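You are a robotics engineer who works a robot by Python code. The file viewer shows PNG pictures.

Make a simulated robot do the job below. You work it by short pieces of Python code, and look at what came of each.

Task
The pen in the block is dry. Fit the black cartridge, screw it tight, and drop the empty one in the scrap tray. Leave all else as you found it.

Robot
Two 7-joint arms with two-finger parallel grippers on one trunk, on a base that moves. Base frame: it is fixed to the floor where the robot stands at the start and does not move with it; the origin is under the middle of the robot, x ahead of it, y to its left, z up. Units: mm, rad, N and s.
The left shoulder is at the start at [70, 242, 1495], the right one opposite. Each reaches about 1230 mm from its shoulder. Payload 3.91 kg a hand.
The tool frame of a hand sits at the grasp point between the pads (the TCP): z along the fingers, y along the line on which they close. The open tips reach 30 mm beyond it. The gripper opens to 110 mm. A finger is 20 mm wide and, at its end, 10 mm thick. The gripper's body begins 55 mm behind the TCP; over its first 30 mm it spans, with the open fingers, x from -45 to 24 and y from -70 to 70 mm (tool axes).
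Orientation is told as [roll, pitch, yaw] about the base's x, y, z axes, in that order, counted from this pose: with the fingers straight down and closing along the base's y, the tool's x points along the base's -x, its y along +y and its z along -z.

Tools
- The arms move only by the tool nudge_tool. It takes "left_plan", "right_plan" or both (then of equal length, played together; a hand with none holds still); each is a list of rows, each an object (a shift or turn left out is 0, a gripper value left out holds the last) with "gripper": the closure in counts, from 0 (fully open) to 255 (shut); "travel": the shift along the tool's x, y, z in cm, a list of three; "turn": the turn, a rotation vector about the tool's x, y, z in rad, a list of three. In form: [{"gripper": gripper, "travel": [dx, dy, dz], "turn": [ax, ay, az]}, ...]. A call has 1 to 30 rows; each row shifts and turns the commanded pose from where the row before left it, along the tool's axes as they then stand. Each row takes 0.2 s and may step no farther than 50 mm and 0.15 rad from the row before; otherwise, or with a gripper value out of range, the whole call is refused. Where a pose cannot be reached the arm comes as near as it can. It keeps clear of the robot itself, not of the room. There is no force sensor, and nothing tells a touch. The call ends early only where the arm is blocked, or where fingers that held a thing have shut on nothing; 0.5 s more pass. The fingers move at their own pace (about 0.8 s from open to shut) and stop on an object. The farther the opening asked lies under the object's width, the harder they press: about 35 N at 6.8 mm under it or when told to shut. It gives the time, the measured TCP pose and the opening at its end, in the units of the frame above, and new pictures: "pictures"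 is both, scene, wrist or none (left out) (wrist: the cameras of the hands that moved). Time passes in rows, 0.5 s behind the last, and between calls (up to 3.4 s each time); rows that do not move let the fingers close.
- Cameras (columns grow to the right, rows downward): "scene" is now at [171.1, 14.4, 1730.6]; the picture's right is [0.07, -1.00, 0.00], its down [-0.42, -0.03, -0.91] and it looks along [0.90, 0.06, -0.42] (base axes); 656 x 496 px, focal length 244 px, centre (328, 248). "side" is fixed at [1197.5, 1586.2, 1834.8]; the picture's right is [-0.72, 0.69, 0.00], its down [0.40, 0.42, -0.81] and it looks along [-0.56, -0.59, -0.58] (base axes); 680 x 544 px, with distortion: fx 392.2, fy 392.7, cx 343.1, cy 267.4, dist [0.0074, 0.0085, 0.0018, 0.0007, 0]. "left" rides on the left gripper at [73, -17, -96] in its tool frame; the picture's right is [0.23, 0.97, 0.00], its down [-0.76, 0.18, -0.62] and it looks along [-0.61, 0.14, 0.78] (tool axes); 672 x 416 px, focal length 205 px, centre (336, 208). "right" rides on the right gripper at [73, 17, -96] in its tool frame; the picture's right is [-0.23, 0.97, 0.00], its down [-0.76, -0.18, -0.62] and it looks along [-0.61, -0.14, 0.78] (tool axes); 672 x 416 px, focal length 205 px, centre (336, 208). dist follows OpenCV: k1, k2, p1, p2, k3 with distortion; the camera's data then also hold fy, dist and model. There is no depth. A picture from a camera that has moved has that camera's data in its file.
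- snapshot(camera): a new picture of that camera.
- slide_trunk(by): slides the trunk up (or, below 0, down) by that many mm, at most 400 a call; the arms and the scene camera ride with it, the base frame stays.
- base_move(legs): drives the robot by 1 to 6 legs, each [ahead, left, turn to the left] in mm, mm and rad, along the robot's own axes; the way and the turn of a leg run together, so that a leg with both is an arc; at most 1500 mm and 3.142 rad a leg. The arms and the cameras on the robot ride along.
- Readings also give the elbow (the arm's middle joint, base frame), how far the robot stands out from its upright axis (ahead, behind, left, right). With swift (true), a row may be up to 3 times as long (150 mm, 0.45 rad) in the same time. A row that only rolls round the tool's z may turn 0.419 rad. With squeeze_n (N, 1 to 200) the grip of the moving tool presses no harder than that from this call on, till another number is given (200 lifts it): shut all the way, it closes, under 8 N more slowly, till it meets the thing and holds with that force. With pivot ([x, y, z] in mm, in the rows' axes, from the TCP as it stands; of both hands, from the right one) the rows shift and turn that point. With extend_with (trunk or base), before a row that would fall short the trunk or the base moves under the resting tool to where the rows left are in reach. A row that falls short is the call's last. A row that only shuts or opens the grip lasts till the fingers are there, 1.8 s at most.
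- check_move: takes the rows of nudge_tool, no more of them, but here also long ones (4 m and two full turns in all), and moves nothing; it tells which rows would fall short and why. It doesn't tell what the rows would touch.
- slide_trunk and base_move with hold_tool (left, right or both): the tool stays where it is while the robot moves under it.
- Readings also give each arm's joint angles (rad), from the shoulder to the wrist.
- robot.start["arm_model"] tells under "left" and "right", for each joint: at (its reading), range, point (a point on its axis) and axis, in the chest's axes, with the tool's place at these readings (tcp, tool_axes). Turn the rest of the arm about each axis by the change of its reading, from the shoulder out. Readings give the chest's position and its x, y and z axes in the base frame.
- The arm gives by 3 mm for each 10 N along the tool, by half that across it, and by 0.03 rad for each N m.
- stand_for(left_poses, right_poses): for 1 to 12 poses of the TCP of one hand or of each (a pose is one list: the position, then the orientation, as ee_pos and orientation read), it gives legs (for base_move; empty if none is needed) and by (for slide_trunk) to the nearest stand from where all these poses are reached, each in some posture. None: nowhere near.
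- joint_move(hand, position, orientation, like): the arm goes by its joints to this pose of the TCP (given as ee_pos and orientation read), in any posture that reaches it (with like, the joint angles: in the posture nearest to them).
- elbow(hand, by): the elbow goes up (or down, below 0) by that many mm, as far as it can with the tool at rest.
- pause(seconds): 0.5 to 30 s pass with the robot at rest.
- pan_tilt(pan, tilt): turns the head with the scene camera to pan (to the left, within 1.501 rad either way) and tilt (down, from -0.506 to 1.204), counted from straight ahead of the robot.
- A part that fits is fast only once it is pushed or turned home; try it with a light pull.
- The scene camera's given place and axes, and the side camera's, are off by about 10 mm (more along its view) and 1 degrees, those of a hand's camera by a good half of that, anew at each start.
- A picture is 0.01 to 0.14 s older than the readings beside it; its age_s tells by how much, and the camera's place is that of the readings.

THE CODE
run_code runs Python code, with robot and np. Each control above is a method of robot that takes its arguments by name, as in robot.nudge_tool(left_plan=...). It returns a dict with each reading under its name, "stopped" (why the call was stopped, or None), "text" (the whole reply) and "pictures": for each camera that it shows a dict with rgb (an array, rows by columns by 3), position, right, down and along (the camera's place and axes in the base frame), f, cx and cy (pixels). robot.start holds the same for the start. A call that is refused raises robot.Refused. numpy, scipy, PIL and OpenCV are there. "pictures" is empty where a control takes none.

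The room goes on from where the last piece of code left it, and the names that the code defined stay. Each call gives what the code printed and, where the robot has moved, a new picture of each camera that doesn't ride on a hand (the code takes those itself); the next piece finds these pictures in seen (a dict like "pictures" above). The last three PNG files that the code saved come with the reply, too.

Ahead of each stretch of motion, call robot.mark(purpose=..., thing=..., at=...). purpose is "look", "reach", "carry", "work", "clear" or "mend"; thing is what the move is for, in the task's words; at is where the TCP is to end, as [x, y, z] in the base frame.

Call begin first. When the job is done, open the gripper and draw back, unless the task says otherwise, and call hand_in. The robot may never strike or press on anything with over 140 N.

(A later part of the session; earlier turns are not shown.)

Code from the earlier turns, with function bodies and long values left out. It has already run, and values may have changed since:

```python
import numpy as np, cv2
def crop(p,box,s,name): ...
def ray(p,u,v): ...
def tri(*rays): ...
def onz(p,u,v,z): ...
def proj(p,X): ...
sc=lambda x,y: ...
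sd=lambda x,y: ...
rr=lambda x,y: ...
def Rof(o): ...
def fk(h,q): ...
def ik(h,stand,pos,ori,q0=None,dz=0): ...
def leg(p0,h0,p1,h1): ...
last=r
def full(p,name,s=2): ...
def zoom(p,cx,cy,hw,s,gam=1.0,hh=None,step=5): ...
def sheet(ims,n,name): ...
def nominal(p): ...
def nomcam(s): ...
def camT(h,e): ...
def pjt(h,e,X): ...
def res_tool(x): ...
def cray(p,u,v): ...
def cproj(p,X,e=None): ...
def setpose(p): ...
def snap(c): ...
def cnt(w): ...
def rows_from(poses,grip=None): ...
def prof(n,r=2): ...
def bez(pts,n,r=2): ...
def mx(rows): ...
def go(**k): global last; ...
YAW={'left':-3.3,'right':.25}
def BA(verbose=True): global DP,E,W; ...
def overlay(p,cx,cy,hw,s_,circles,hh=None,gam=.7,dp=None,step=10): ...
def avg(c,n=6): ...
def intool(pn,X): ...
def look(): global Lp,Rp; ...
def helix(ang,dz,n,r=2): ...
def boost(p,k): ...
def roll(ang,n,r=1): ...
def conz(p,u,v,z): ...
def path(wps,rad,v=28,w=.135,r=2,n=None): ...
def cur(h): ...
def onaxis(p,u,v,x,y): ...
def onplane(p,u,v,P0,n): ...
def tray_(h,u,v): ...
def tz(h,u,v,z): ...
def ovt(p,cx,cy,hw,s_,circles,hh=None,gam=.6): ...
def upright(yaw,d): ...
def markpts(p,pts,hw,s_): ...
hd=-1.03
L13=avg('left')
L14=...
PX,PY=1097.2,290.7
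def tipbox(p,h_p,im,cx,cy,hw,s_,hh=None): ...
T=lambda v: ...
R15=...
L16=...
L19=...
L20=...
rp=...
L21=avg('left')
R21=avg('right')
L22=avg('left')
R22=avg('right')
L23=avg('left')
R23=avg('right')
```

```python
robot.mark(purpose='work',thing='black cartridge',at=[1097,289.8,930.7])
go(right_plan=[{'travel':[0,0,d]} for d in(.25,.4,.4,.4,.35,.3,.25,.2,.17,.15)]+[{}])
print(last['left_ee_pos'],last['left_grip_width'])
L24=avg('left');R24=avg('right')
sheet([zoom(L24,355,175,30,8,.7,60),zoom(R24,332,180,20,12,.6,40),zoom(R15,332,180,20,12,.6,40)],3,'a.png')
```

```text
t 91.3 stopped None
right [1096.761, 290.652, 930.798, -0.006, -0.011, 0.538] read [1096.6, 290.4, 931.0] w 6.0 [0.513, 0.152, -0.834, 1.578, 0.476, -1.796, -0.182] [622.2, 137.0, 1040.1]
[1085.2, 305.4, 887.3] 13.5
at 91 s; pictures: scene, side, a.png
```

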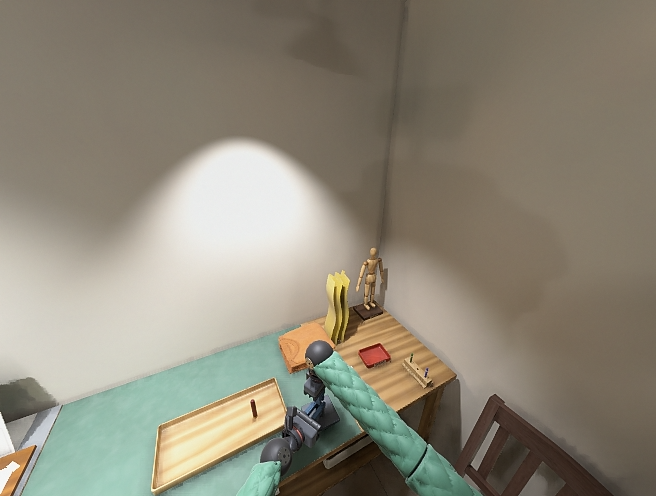

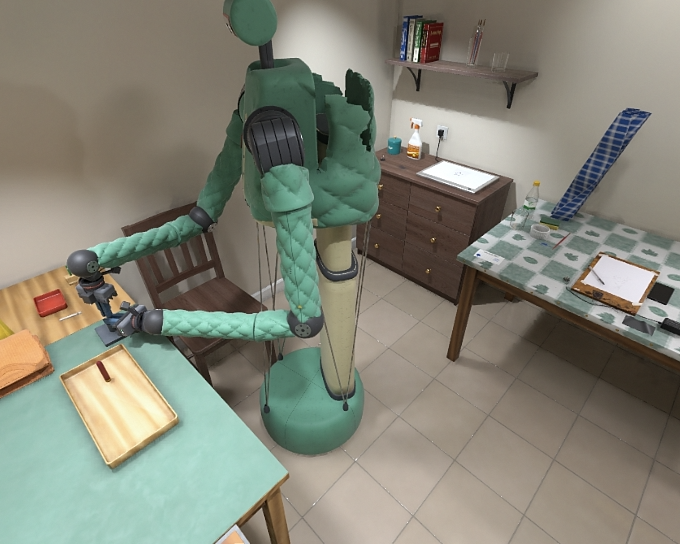

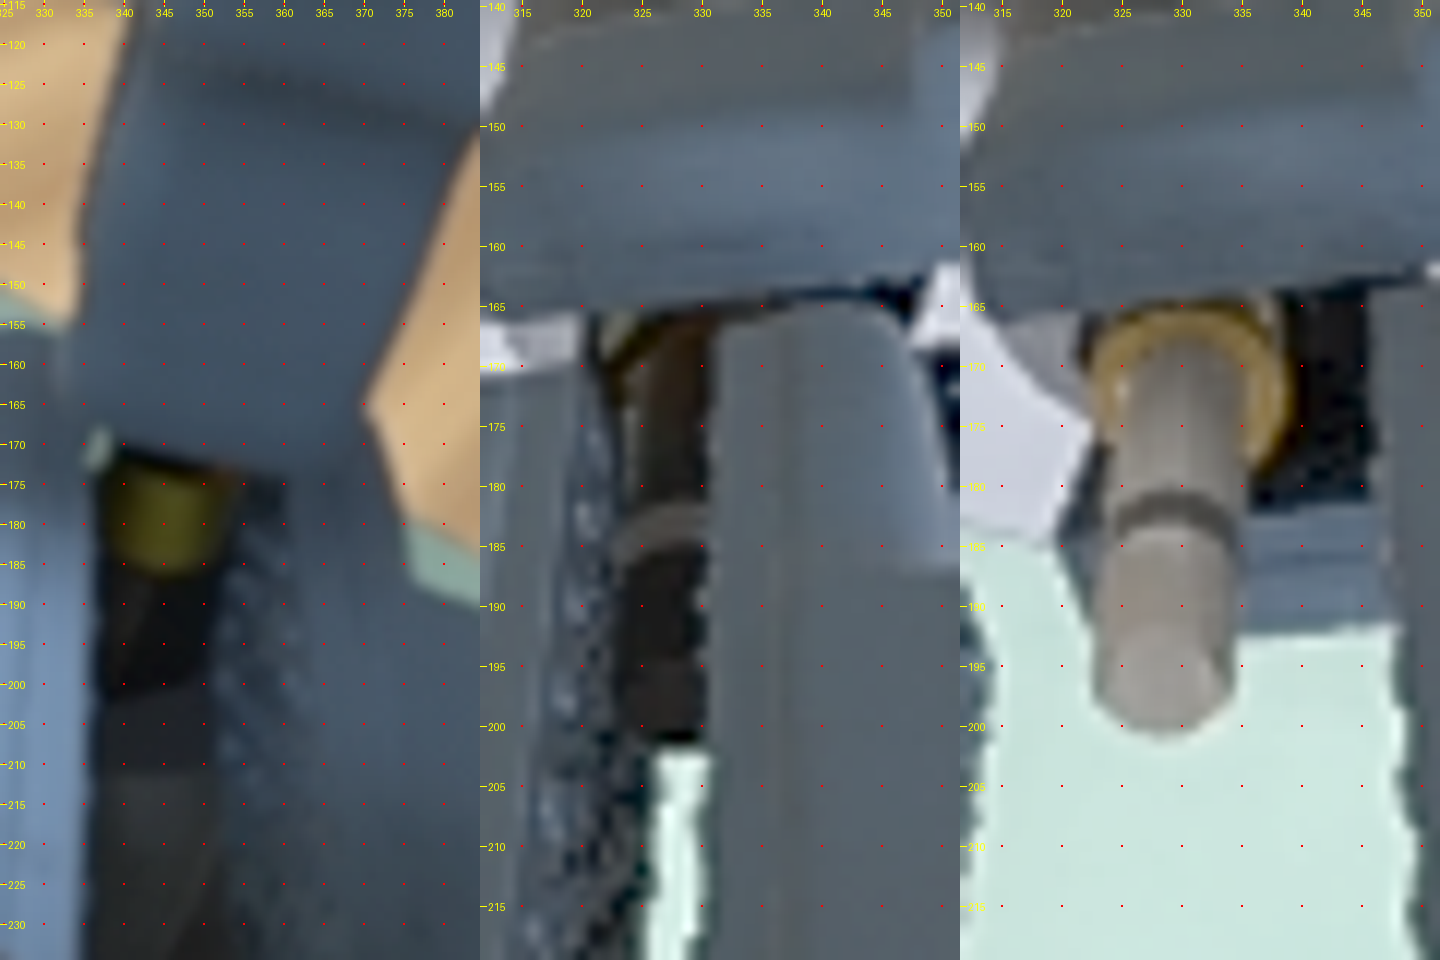

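```python
nrm=[np.cos(hd),np.sin(hd),0]; M0=np.array([1096.5,289.5,891])
for p,b_,f_ in((L16,(355.5,155.9),(386,63)),(L20,(350.8,159),(376.5,73))): print(onplane(p,*f_,M0,nrm)[2]-onplane(p,*b_,M0,nrm)[2])
go(right_plan=[{'travel':[0,0,.15]}]*2+[{}])
L25=avg('left');R25=avg('right')
go(right_plan=[{'travel':[0,0,-.28]}]*3)
L26=avg('left');R26=avg('right')
sheet([zoom(p,352,170,22,9,.7,25) for p in(L24,L25,L26)]+[zoom(p,332,182,22,9,.6,25) for p in(R24,R25,R26)],3,'a.png')
```

```text
45.799999999999955
44.30000000000007
t 92.0 stopped None
right [1096.459, 289.985, 931.13, -0.005, -0.013, 0.539] read [1096.6, 290.3, 930.9] w 6.0 [0.513, 0.152, -0.834, 1.576, 0.478, -1.794, -0.183] [620.8, 133.2, 1037.4]
t 92.8 stopped None
right [1096.476, 290.289, 931.42, -0.008, -0.012, 0.539] read [1096.6, 290.6, 931.2] w 6.0 [0.513, 0.152, -0.834, 1.583, 0.476, -1.798, -0.18] [620.0, 137.4, 1035.9]
at 93 s; pictures: scene, side, a.png
```

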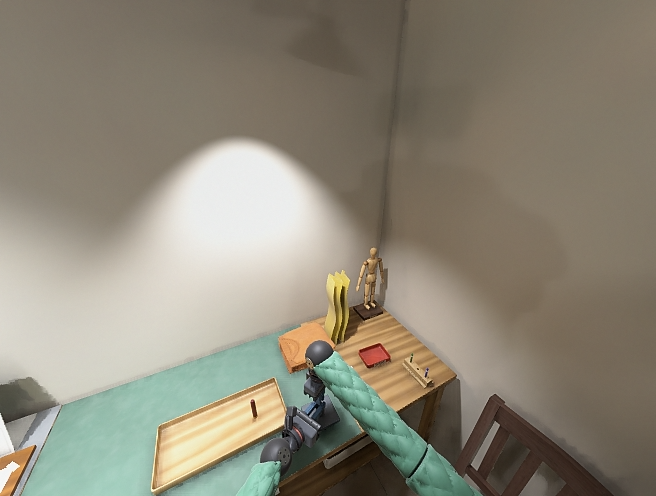

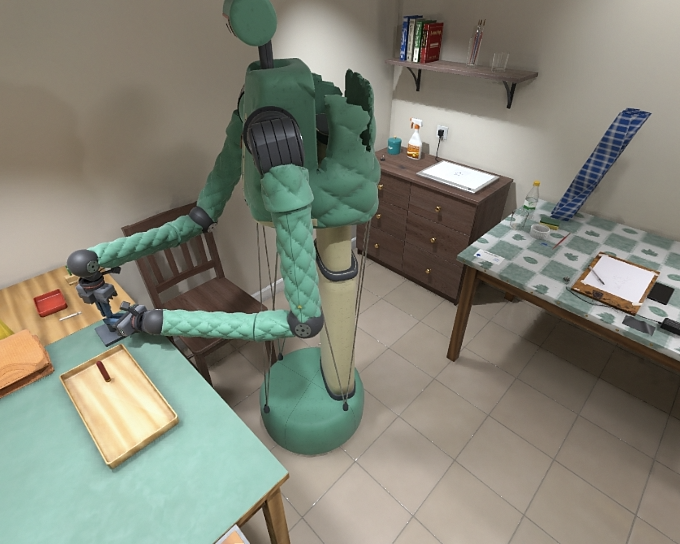

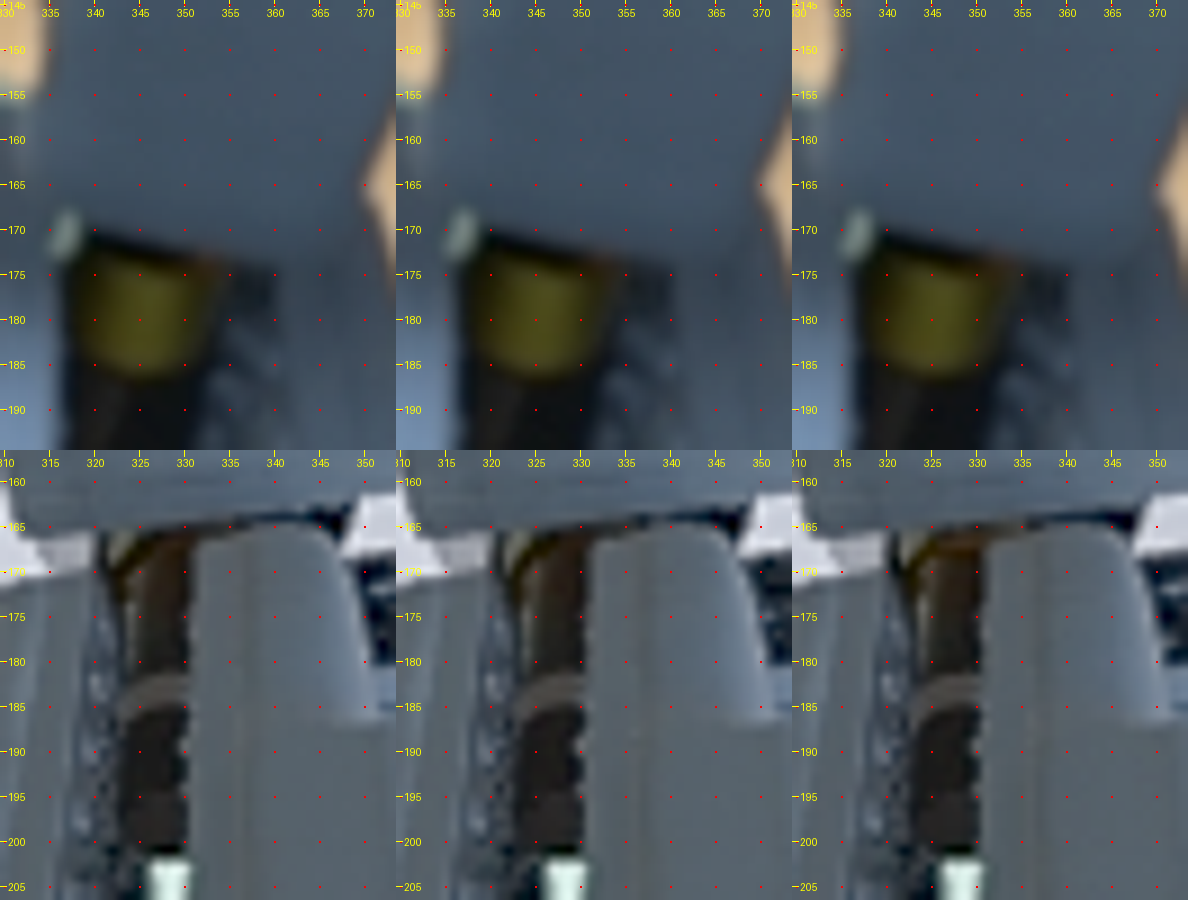

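```python
robot.mark(purpose='work',thing='black cartridge',at=[1096.5,290,936])
go(right_plan=[{'gripper':255},{}],squeeze_n=1.5)
w_=last['right_grip_width']
if w_>6.25:
    go(right_plan=[{'travel':[0,0,-.125]}]*4)
L27=avg('left');R27=avg('right')
sheet([zoom(p,352,170,22,9,.7,25) for p in(L26,L27)]+[zoom(p,332,182,22,9,.6,25) for p in(R26,R27)],2,'a.png')
```

```text
t 93.3 stopped None
right [1096.408, 290.703, 930.647, -0.008, -0.012, 0.538] read [1096.2, 290.8, 931.2] w 6.0 [0.511, 0.154, -0.836, 1.585, 0.475, -1.796, -0.178] [620.2, 134.3, 1038.8]
at 93 s; pictures: scene, side, a.png
```

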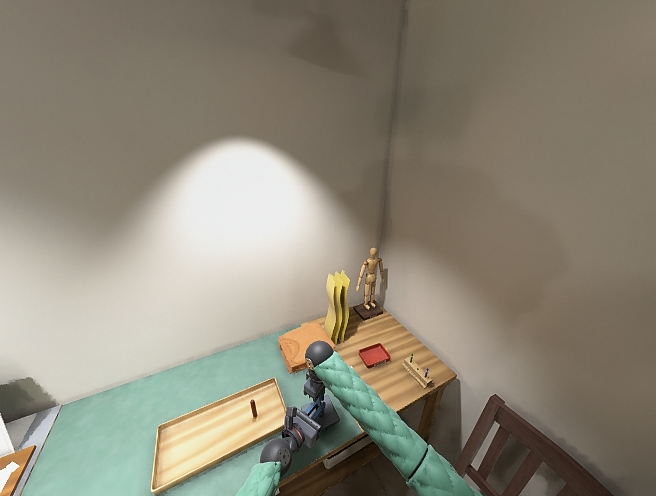

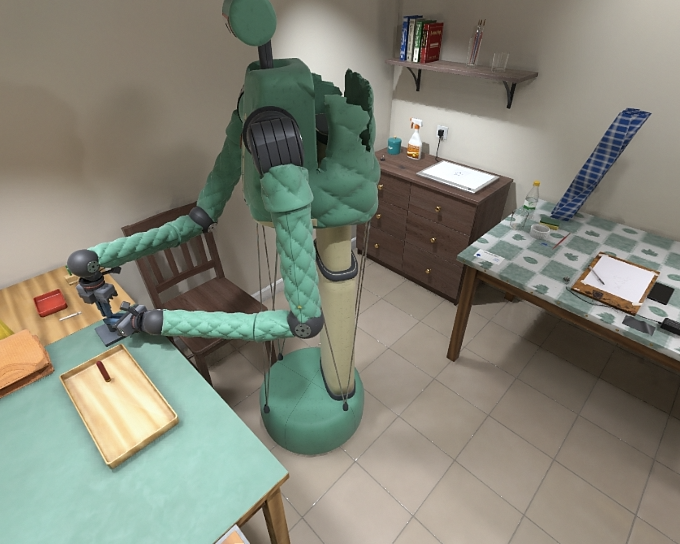

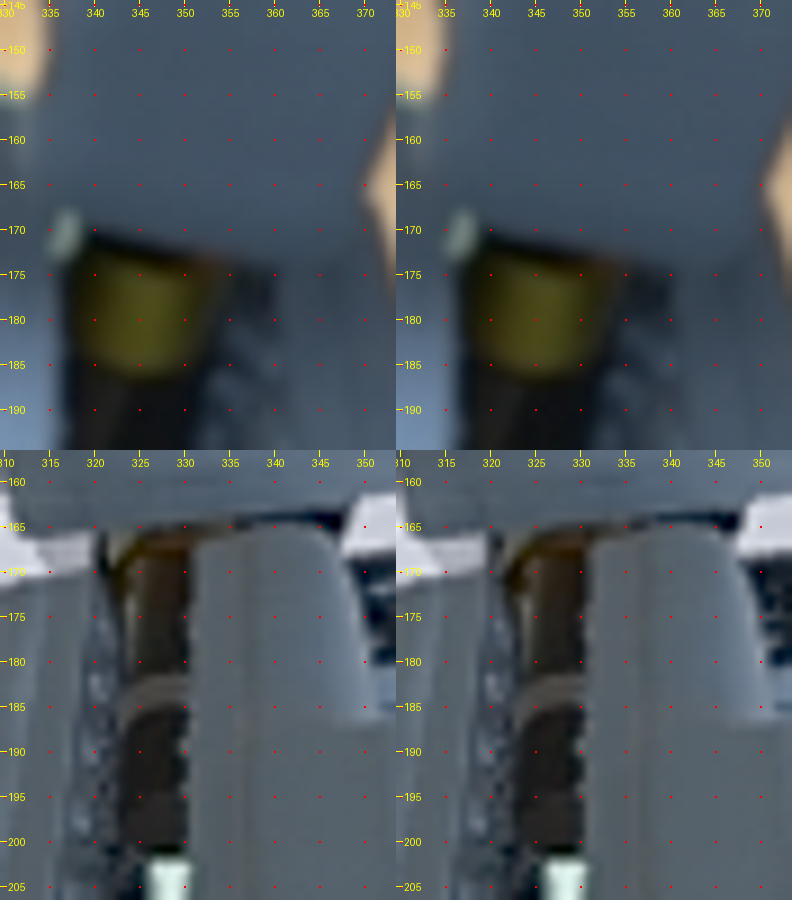

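```python
go(right_plan=[{'travel':[0,0,-.105]}]*2+[{}])
L28=avg('left');R28=avg('right')
def shift(p,q,box):
    x0,y0,x1,y1=box; g=lambda p:cv2.cvtColor(p['rgb'],cv2.COLOR_RGB2GRAY).astype(np.float32)
    M=np.array([[1,0,x0],[0,1,y0]],np.float32); cc,M=cv2.findTransformECC(g(p)[y0:y1,x0:x1],g(q),M,cv2.MOTION_TRANSLATION,(3,100,1e-6),None,1); return (M[:,2]-[x0,y0]).round(2),round(cc,3)
for q in(L25,L28): print('finger step',shift(L27,q,(332,105,395,145)),'brass',shift(L27,q,(335,176,358,215)),'tray',shift(L27,q,(100,20,300,130)))
sheet([zoom(p,360,150,35,7,.7,50) for p in(L27,L28)],2,'a.png')
```

```text
t 94.0 stopped None
right [1095.72, 289.652, 932.43, -0.006, -0.014, 0.538] read [1095.9, 288.8, 932.2] w 6.0 [0.511, 0.154, -0.834, 1.587, 0.478, -1.798, -0.18] [620.2, 134.3, 1038.8]
finger step (array([-0.41, -0.47]), 0.998) brass (array([-0.03, -0.01]), 0.998) tray (array([0.01, 0.05]), 0.999)
finger step (array([ 0.29, -0.39]), 0.998) brass (array([ 0.01, -0.01]), 0.999) tray (array([-0.1 , -0.25]), 0.999)
at 94 s; pictures: scene, side, a.png
```

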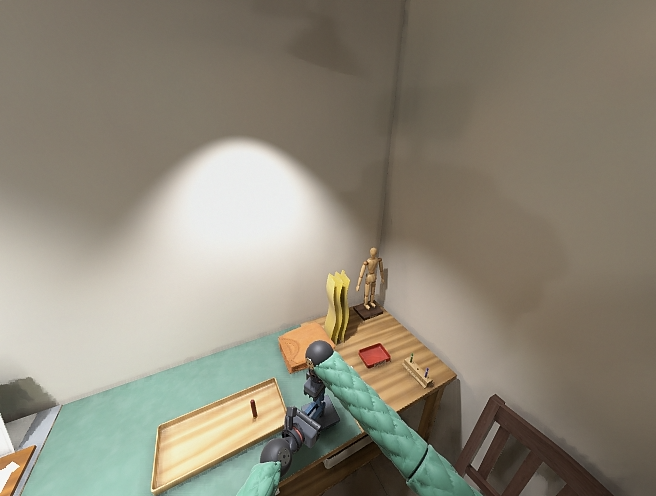

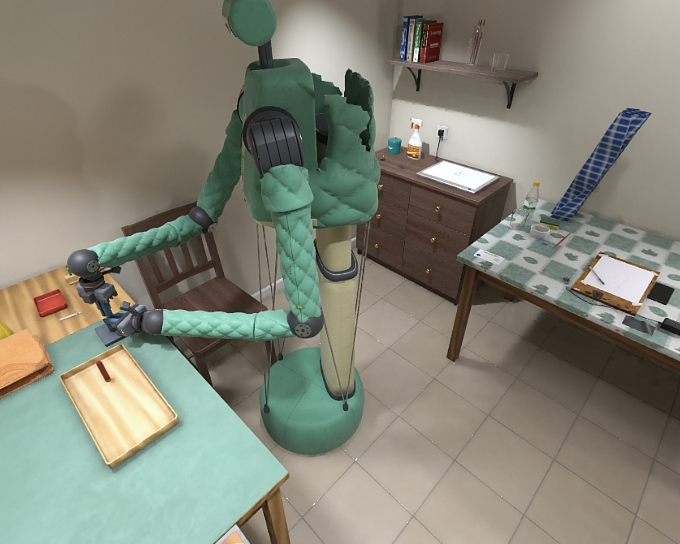

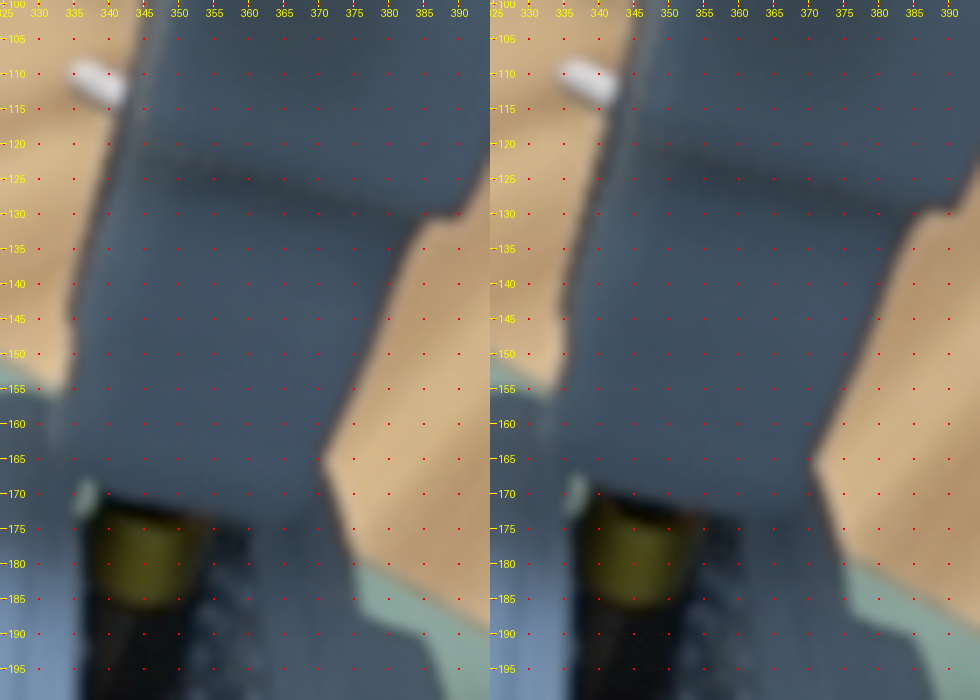

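```python
robot.mark(purpose='clear',thing='black cartridge',at=[1100,262,975])
b=cur('right')
rp=[{'gripper':cnt(26)}]+rows_from(bez([b,b+[0,0,45,0,0,0],[1104,245,975,0,0,.54]],6,1))
go(right_plan=rp,squeeze_n=20)
L29=avg('left');R29=avg('right')
print('bg',shift(L27,L29,(100,20,300,130)),'plate',shift(L27,L28,(215,215,290,228)),shift(L27,L29,(215,215,290,228)))
sheet([zoom(L14,355,125,25,9,.7,45),zoom(L29,355,150,25,9,.7,45),zoom(R29,380,165,25,9,.7,45)],3,'a.png')
```

```text
t 96.2 stopped None
right [1104.112, 247.138, 974.381, -0.002, 0.001, 0.539] read [1103.6, 246.5, 974.8] w 26.3 [0.56, 0.183, -0.791, 1.606, 0.527, -1.864, -0.209] [632.4, 106.7, 1054.1]
bg (array([-0.08, -0.15]), 0.999) plate (array([-0.07, -0.02]), 0.999) (array([0.02, 0.03]), 0.999)
at 96 s; pictures: scene, side, a.png
```

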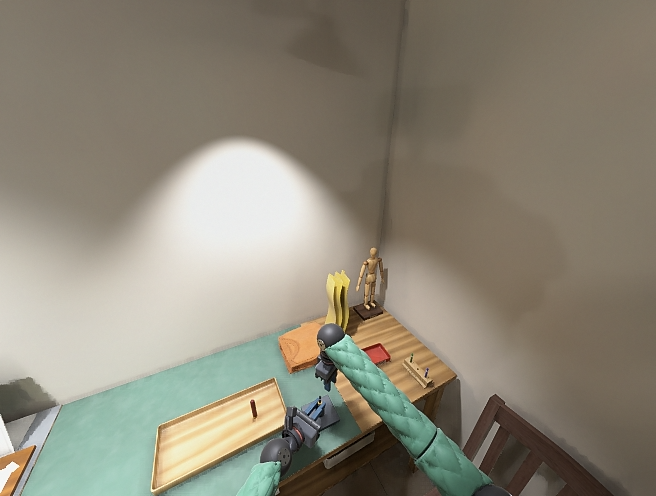

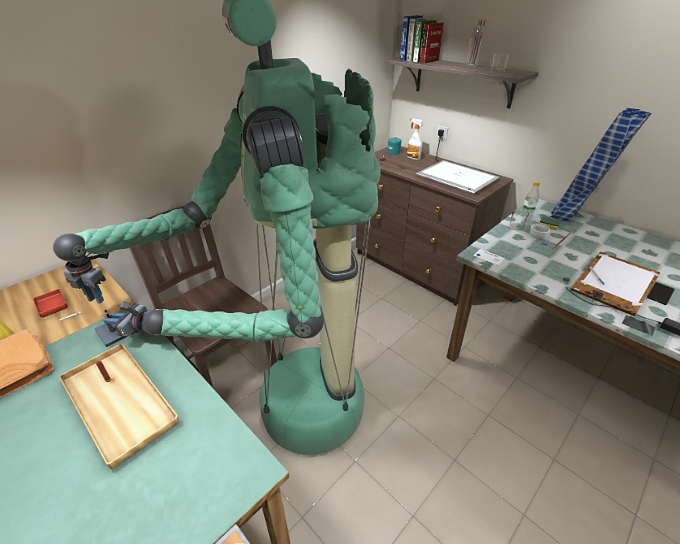

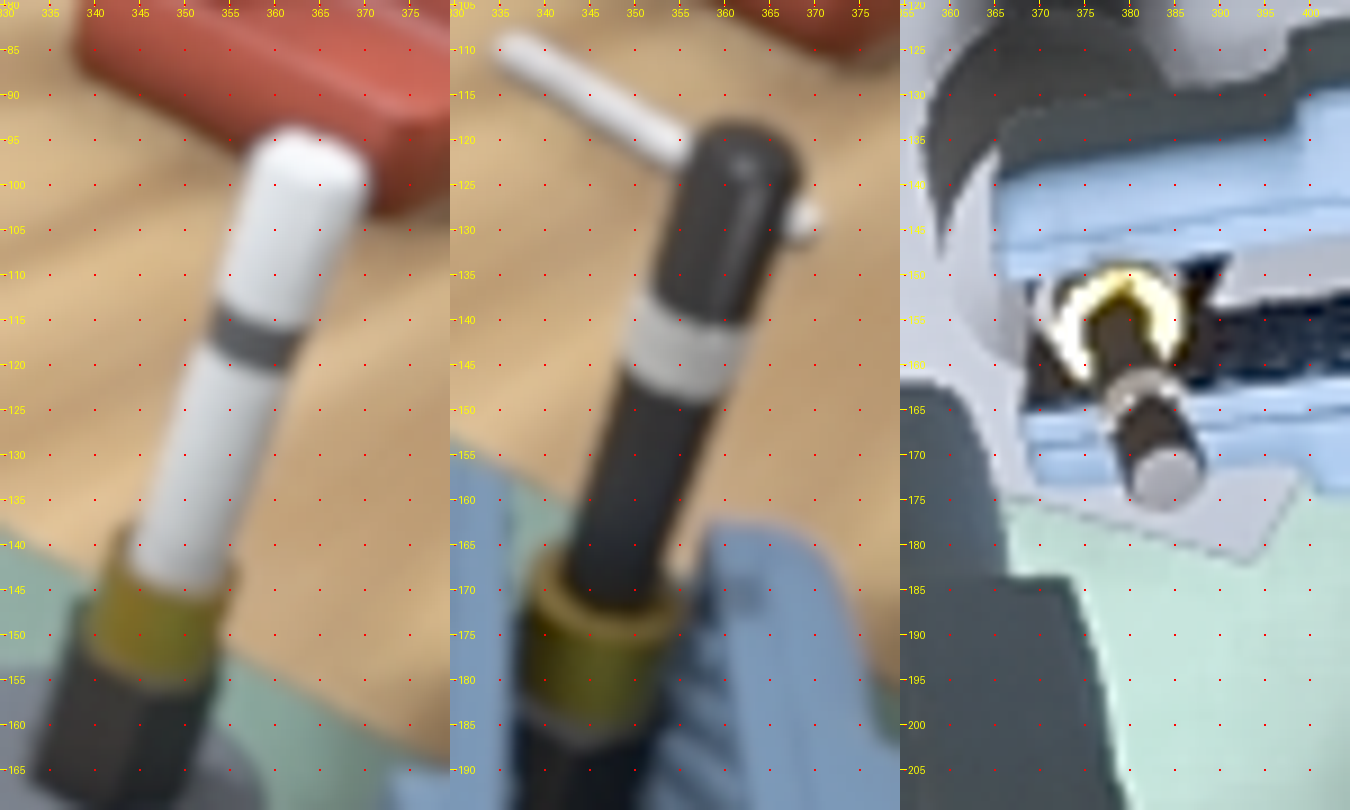

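```python
t_=tri(cray(L29,362.3,121.4),cray(R29,384.2,172.8)); m_=tri(cray(L29,347.2,169.8),cray(R29,379.2,155.8)); print(t_,m_,t_[0]-m_[0])
for p,uvs in((L14,[(364.6,93.7),(357,118.3),(346,156)]),(L29,[(363,117.9),(355.5,144.5),(344.5,186.3)])):
    c=m_[0]; n_=np.array(nrm); print([onplane(p,*uv,c+n_*o_,nrm)[2] for uv,o_ in zip(uvs,(3,-3.5,-5.3))])
BAR=np.mean([L13['tcp']+Rof(L13['ori'])@tz('left',347.5,217.8,-19.8),L13['tcp']+Rof(L13['ori'])@tz('left',344,151.3,64)],0); print('barrel',BAR)
print('empty',conz(L29,336,109.5,823),conz(L19,369,130,823))
for pos,yaw in(([1120,75,950],.6),([1120,75,960],.7),([1140,85,960],.8),([1100,70,960],.5)):
    q=dict(cam='right',tcp=np.array(pos,float),ori=np.array([0,0,yaw])); print(pos,yaw,[cproj(q,[PX,PY,z]).round().tolist() for z in(832,880,922,945)])
```

```text
(array([1096.1,  289.2,  923.2]), [0.1, 0.1]) (array([1095.3,  289.9,  892.8]), [0.1, 0.1]) [ 0.8 -0.7 30.4]
[np.float64(924.3), np.float64(911.3), np.float64(883.1)]
[np.float64(924.0), np.float64(912.5), np.float64(884.0)]
barrel [1188.14550302  501.38210332  867.84247917]
empty [1223.8   85.   823. ] [1156.3   94.3  823. ]
[1120, 75, 950] 0.6 [[506.0, 185.0], [537.0, 210.0], [575.0, 241.0], [602.0, 263.0]]
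[1120, 75, 960] 0.7 [[488.0, 194.0], [513.0, 219.0], [543.0, 248.0], [564.0, 268.0]]
[1140, 85, 960] 0.8 [[484.0, 193.0], [508.0, 217.0], [537.0, 246.0], [558.0, 267.0]]
[1100, 70, 960] 0.5 [[504.0, 180.0], [534.0, 204.0], [570.0, 232.0], [595.0, 252.0]]
at 96 s; pictures: none, as the robot has not moved
```

```python
a=cur('left'); b=cur('right'); zS=Rof(a[3:])[:,2]; BX,BY=1188.3,501.2
ps=path([a,np.r_[a[:3]-45*zS+[0,0,6],0,1.33,2.11],[1085,400,975,0,.5,1.8],[BX,BY,975,0,0,1.2],[BX,BY,890.7,0,0,1.2]],[20,50,35],v=24,w=.14)
n=len(ps)-1; lp=[{'gripper':cnt(36)}]+rows_from(ps); rp=rows_from(bez([b,[1100,68,960,0,0,.38]],n+1)); print(n,mx(lp))
c=robot.check_move(left_plan=lp,right_plan=rp)['text']; print(c)
if 'every row' in c:
    robot.mark(purpose='reach',thing='pen barrel',at=[BX,BY,890.7])
    YAW.update(left=1.2,right=.38); go(left_plan=lp,right_plan=rp,squeeze_n=25)
    L30=avg('left');R30=avg('right')
    ovt(L30,345,185,45,8,[(0,0,65,8.3),(0,0,-19.8,4.6)],55).save('a.png'); zoom(R30,565,190,105,6,.8,70,10).save('b.png')
```

```text
19 (np.float64(23.518729121251532), np.float64(0.13737342625640914))
every row is in reach
t 100.6 stopped None
left [1190.093, 503.019, 890.62, -0.0, -0.004, 1.204] read [1189.7, 502.8, 890.1] w 35.5 [0.251, 0.545, -0.459, 1.74, 0.593, -1.707, 2.187] [886.4, 909.3, 1047.4]
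right [1100.923, 66.807, 960.068, 0.007, 0.006, 0.386] read [1100.2, 66.0, 959.9] w 26.3 [0.588, 0.321, -0.654, 1.494, 0.593, -1.792, -0.283] [600.4, 40.5, 1080.5]
at 101 s; pictures: scene, side, a.png, b.png
```

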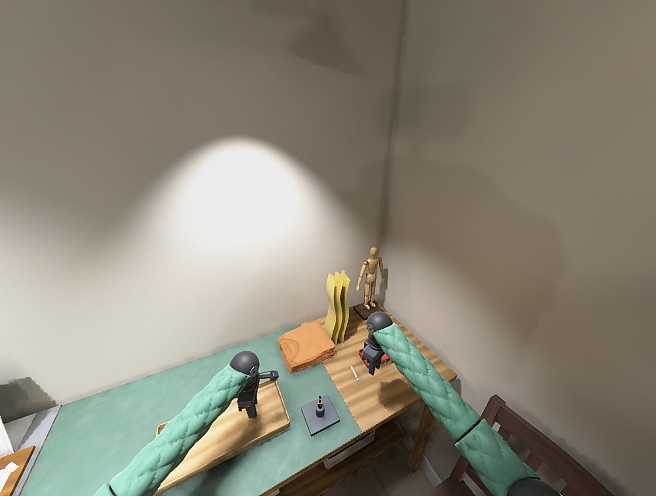

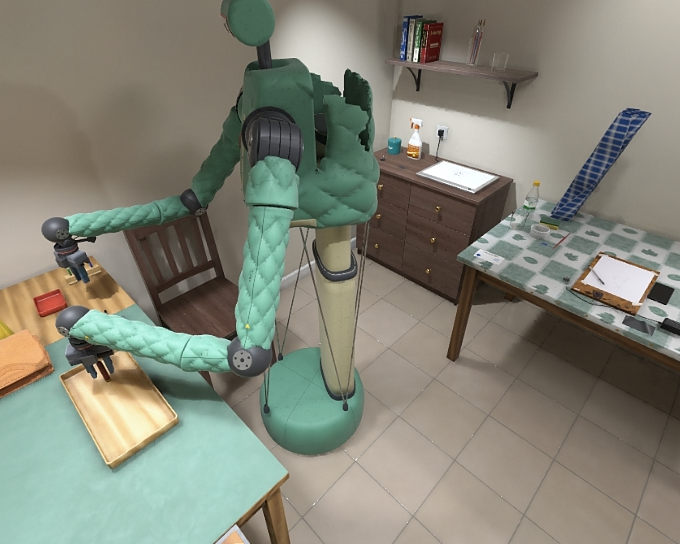

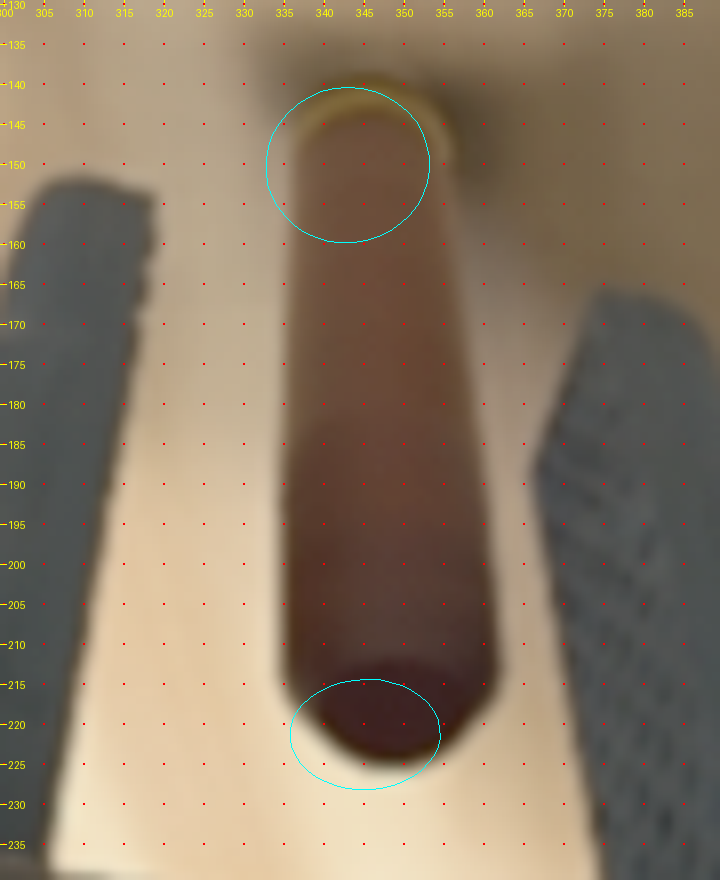

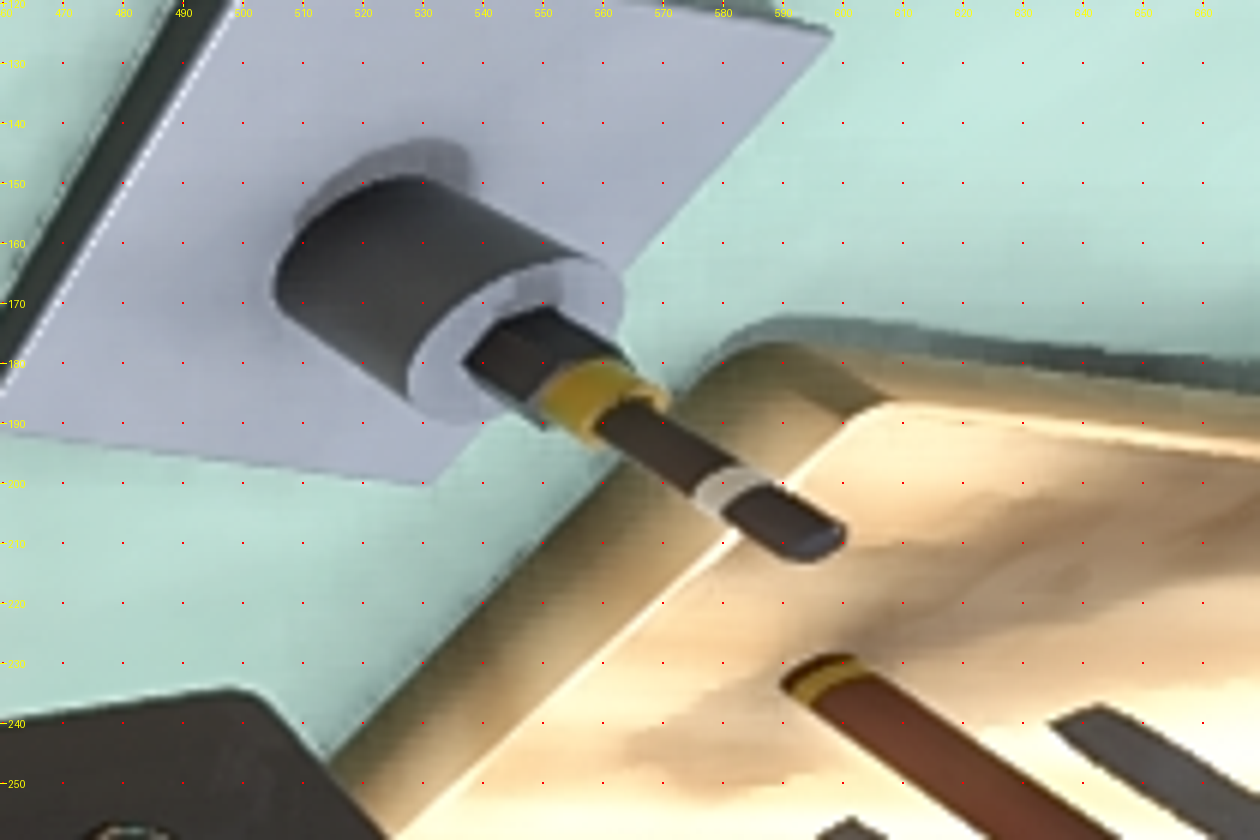

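```python
print(tz('left',348.5,218.3,-19.8),tz('left',345.7,148.7,65))
a=cur('left'); a[:3]+=Rof(a[3:])@[1.7,1.5,0]; PX,PY=1096.8,289.6
ps=path([a,a+[0,0,125,0,0,0],[PX,PY,1025,0,0,1.3],[PX,PY,998,0,0,1.3]],[70,25],v=26,r=3)
lp=[{'travel':[.17,.15,0]},{'gripper':255}]+rows_from(ps); print(len(lp),mx(lp))
c=robot.check_move(left_plan=lp)['text']; print(c)
if 'every row' in c:
    robot.mark(purpose='carry',thing='pen barrel',at=[PX,PY,998])
    YAW.update(left=1.3); go(left_plan=lp,squeeze_n=25)
    L31=avg('left');R31=avg('right')
    ovt(L31,345,165,45,7,[(0,0,65,8.3),(0,0,-19.8,4.6),(0,0,129,15),(0,0,166,15)],75).save('a.png'); zoom(R31,595,210,75,8,.8,60,10).save('b.png')
```

```text
[  2.42   1.06 -19.8 ] [ 1.95  1.82 65.  ]
19 (np.float64(24.878049287570963), np.float64(0.010317971941453008))
every row is in reach
t 106.3 stopped None
left [1094.96, 289.619, 998.758, -0.005, 0.002, 1.295] read [1094.6, 290.0, 999.3] w 14.8 [0.513, 0.353, -0.747, 1.792, 0.618, -1.899, 2.623] [950.0, 757.5, 1058.5]
at 106 s; pictures: scene, side, a.png, b.png
```

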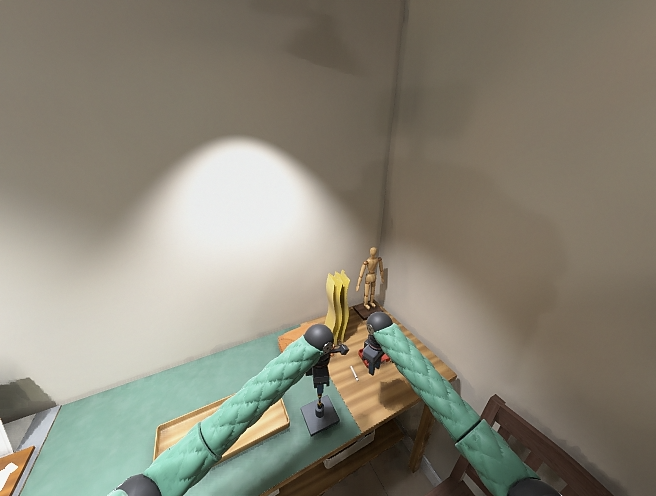

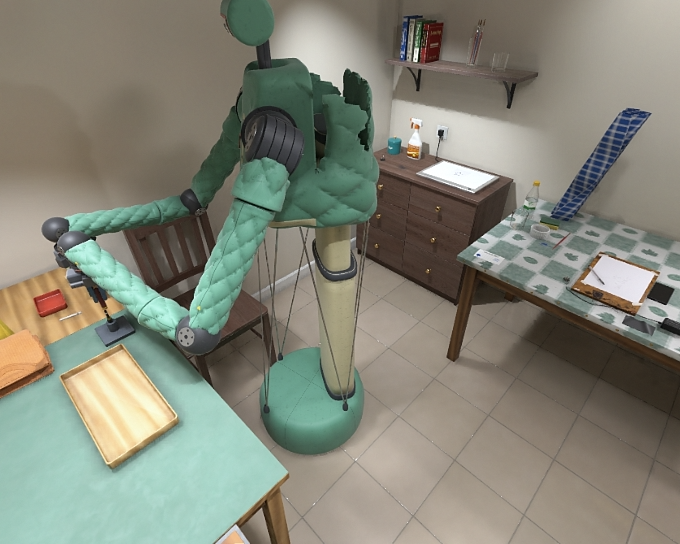

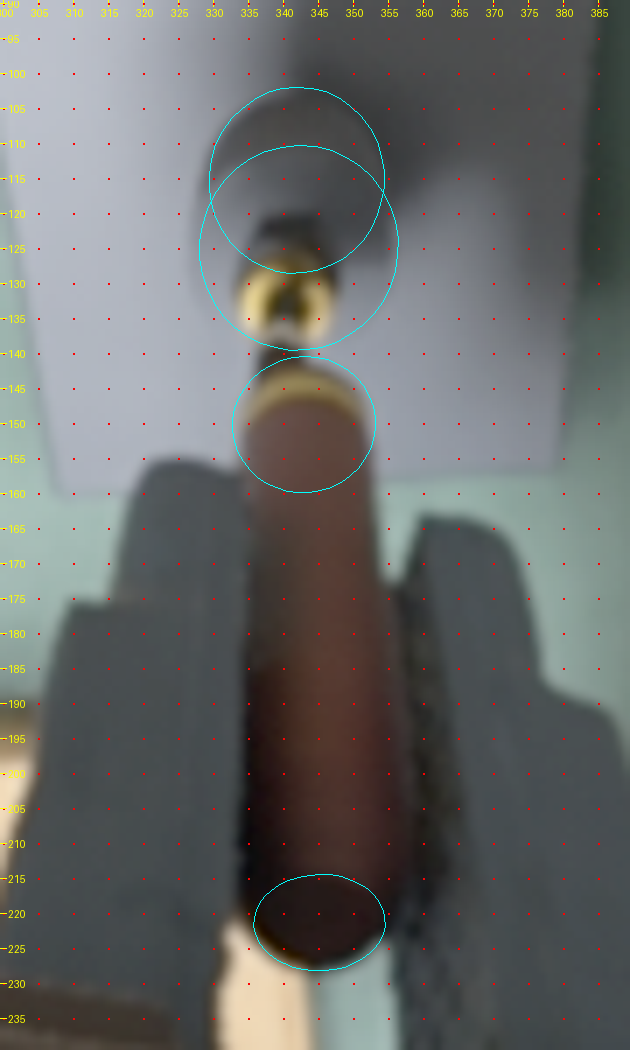

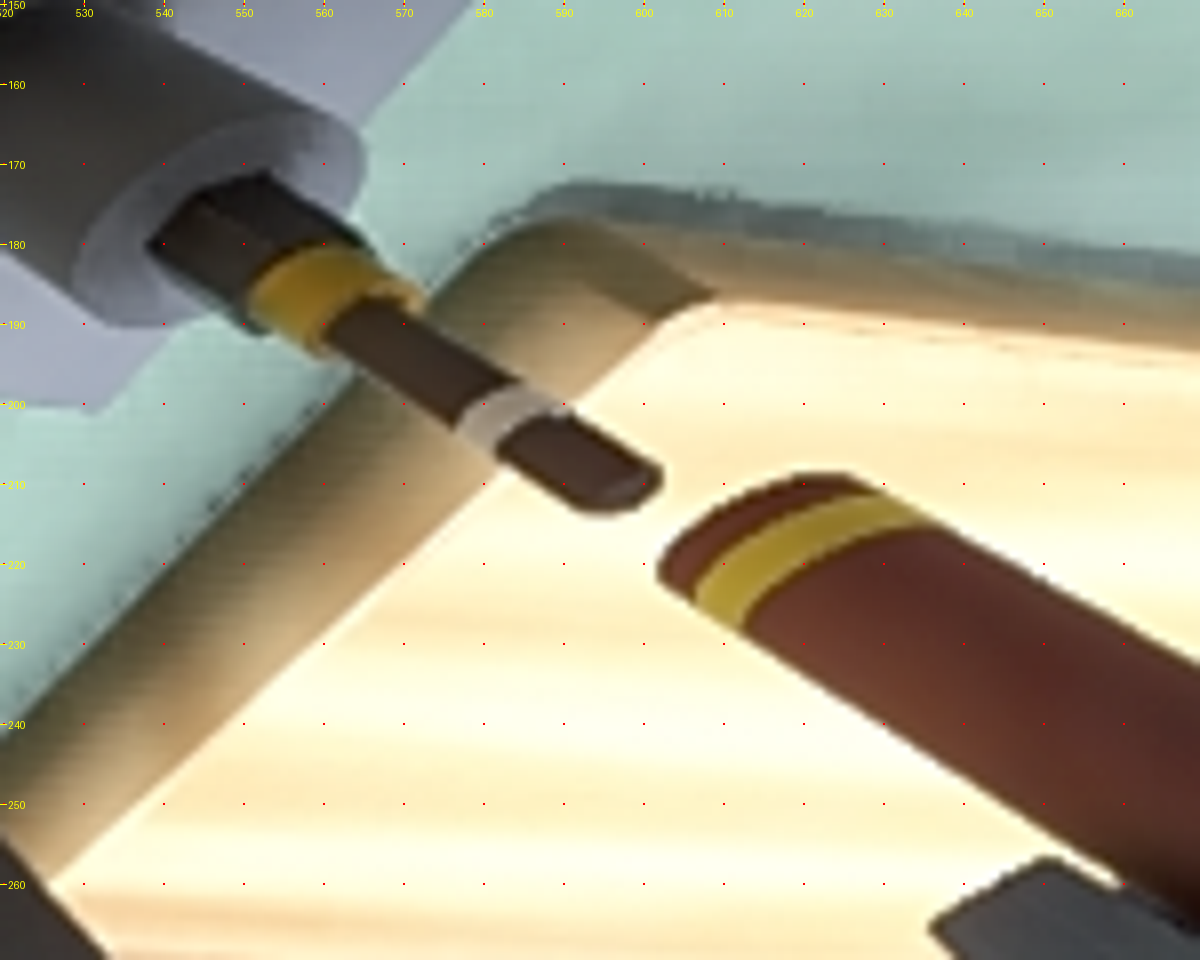

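```python
d=tz('left',340.4,133,108); print(d,tri(cray(L31,340.4,133),cray(R31,565.3,189.8)))
a=cur('left'); X=a[:3]+Rof(a[3:])@d; print(X)
ps=bez([a,[X[0],X[1],997,0,0,1.55],[X[0],X[1],985,0,0,1.8],[X[0],X[1],962.5,0,0,2.1]],9,2)
lp=rows_from(ps); print(mx(lp))
c=robot.check_move(left_plan=lp)['text']; print(c)
if 'every row' in c:
    robot.mark(purpose='carry',thing='pen barrel',at=[PX,PY,962.5])
    YAW.update(left=2.1); go(left_plan=lp)
    L32=avg('left');R32=avg('right')
    sheet([ovt(L32,345,150,25,10,[(0,0,65,8.3),(0,0,93,15),(0,0,130,15)],40),zoom(R32,565,185,40,10,.8,40)],2,'a.png')
```

```text
[ -1.04  -1.73 108.  ] (array([1097.7,  290. ,  890.1]), [0.3, 0.3])
[1097.35586869  289.84660298  890.76594976]
(np.float64(7.719707311383107), np.float64(0.12051184873141228))
every row is in reach
t 108.8 stopped None
left [1097.279, 288.393, 962.215, 0.002, -0.005, 2.096] read [1096.9, 288.3, 961.5] w 14.8 [0.293, 0.04, -0.377, 1.738, 0.154, -1.99, 3.011] [798.1, 662.1, 988.1]
at 109 s; pictures: scene, side, a.png
```

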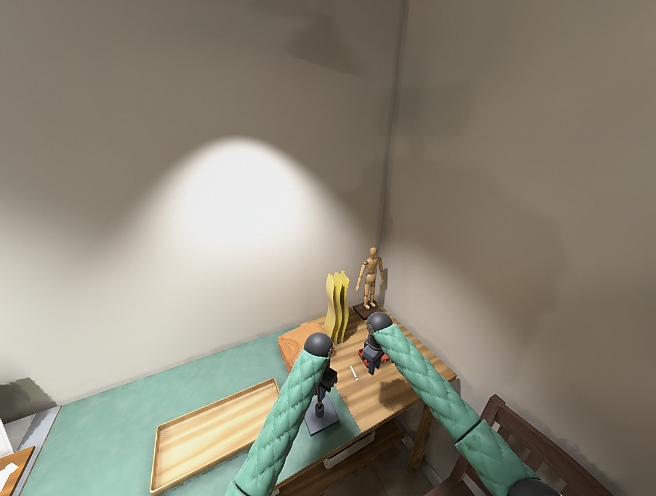

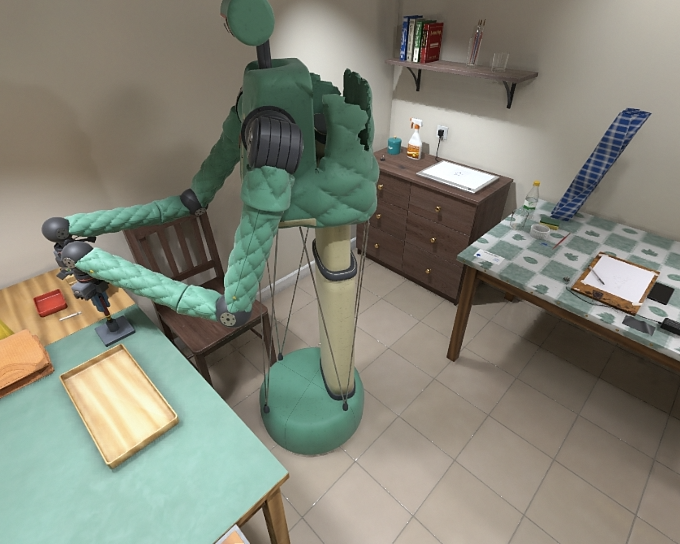

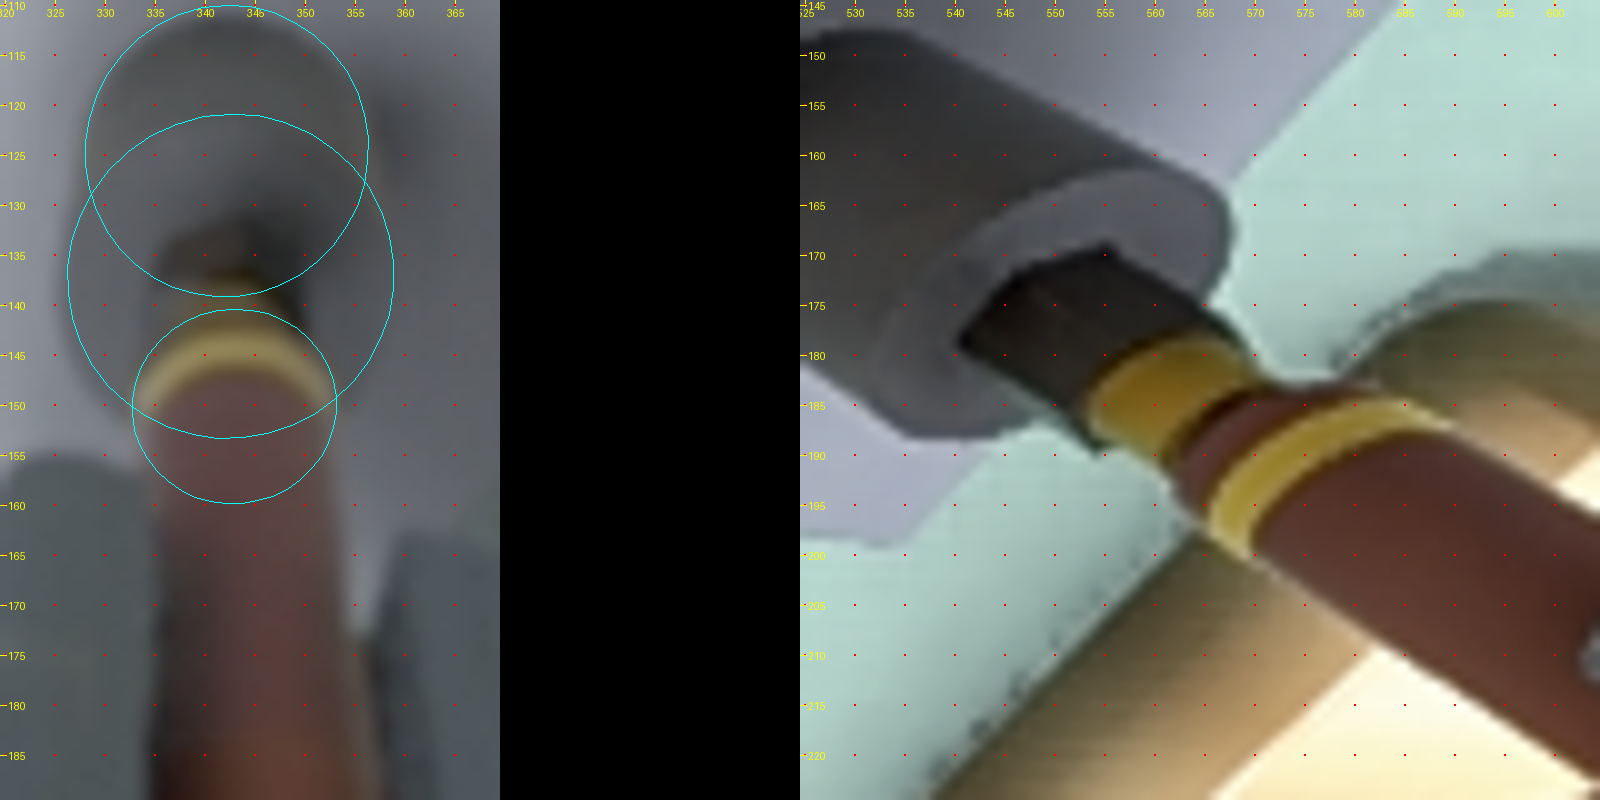

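```python
robot.mark(purpose='work',thing='pen barrel',at=[PX,PY,950])
go(left_plan=[{'travel':[-.07,-.05,.07]},{'travel':[-.03,-.02,.15]}]+[{'travel':[0,0,d]} for d in(.2,.25,.25,.2,.1)])
L33=avg('left');R33=avg('right')
sheet([ovt(L33,345,175,25,7,[(0,0,65,8.3),(0,0,-19.8,4.6),(0,0,82,15),(0,0,119,15)],62),zoom(R33,560,180,40,10,.8,40)],2,'a.png')
```

```text
t 110.5 stopped None
left [1095.529, 289.986, 952.633, -0.003, -0.004, 2.095] read [1095.6, 290.2, 951.6] w 14.8 [0.237, -0.106, -0.234, 1.728, -0.054, -1.977, 2.824] [738.9, 611.2, 983.4]
at 111 s; pictures: scene, side, a.png
```

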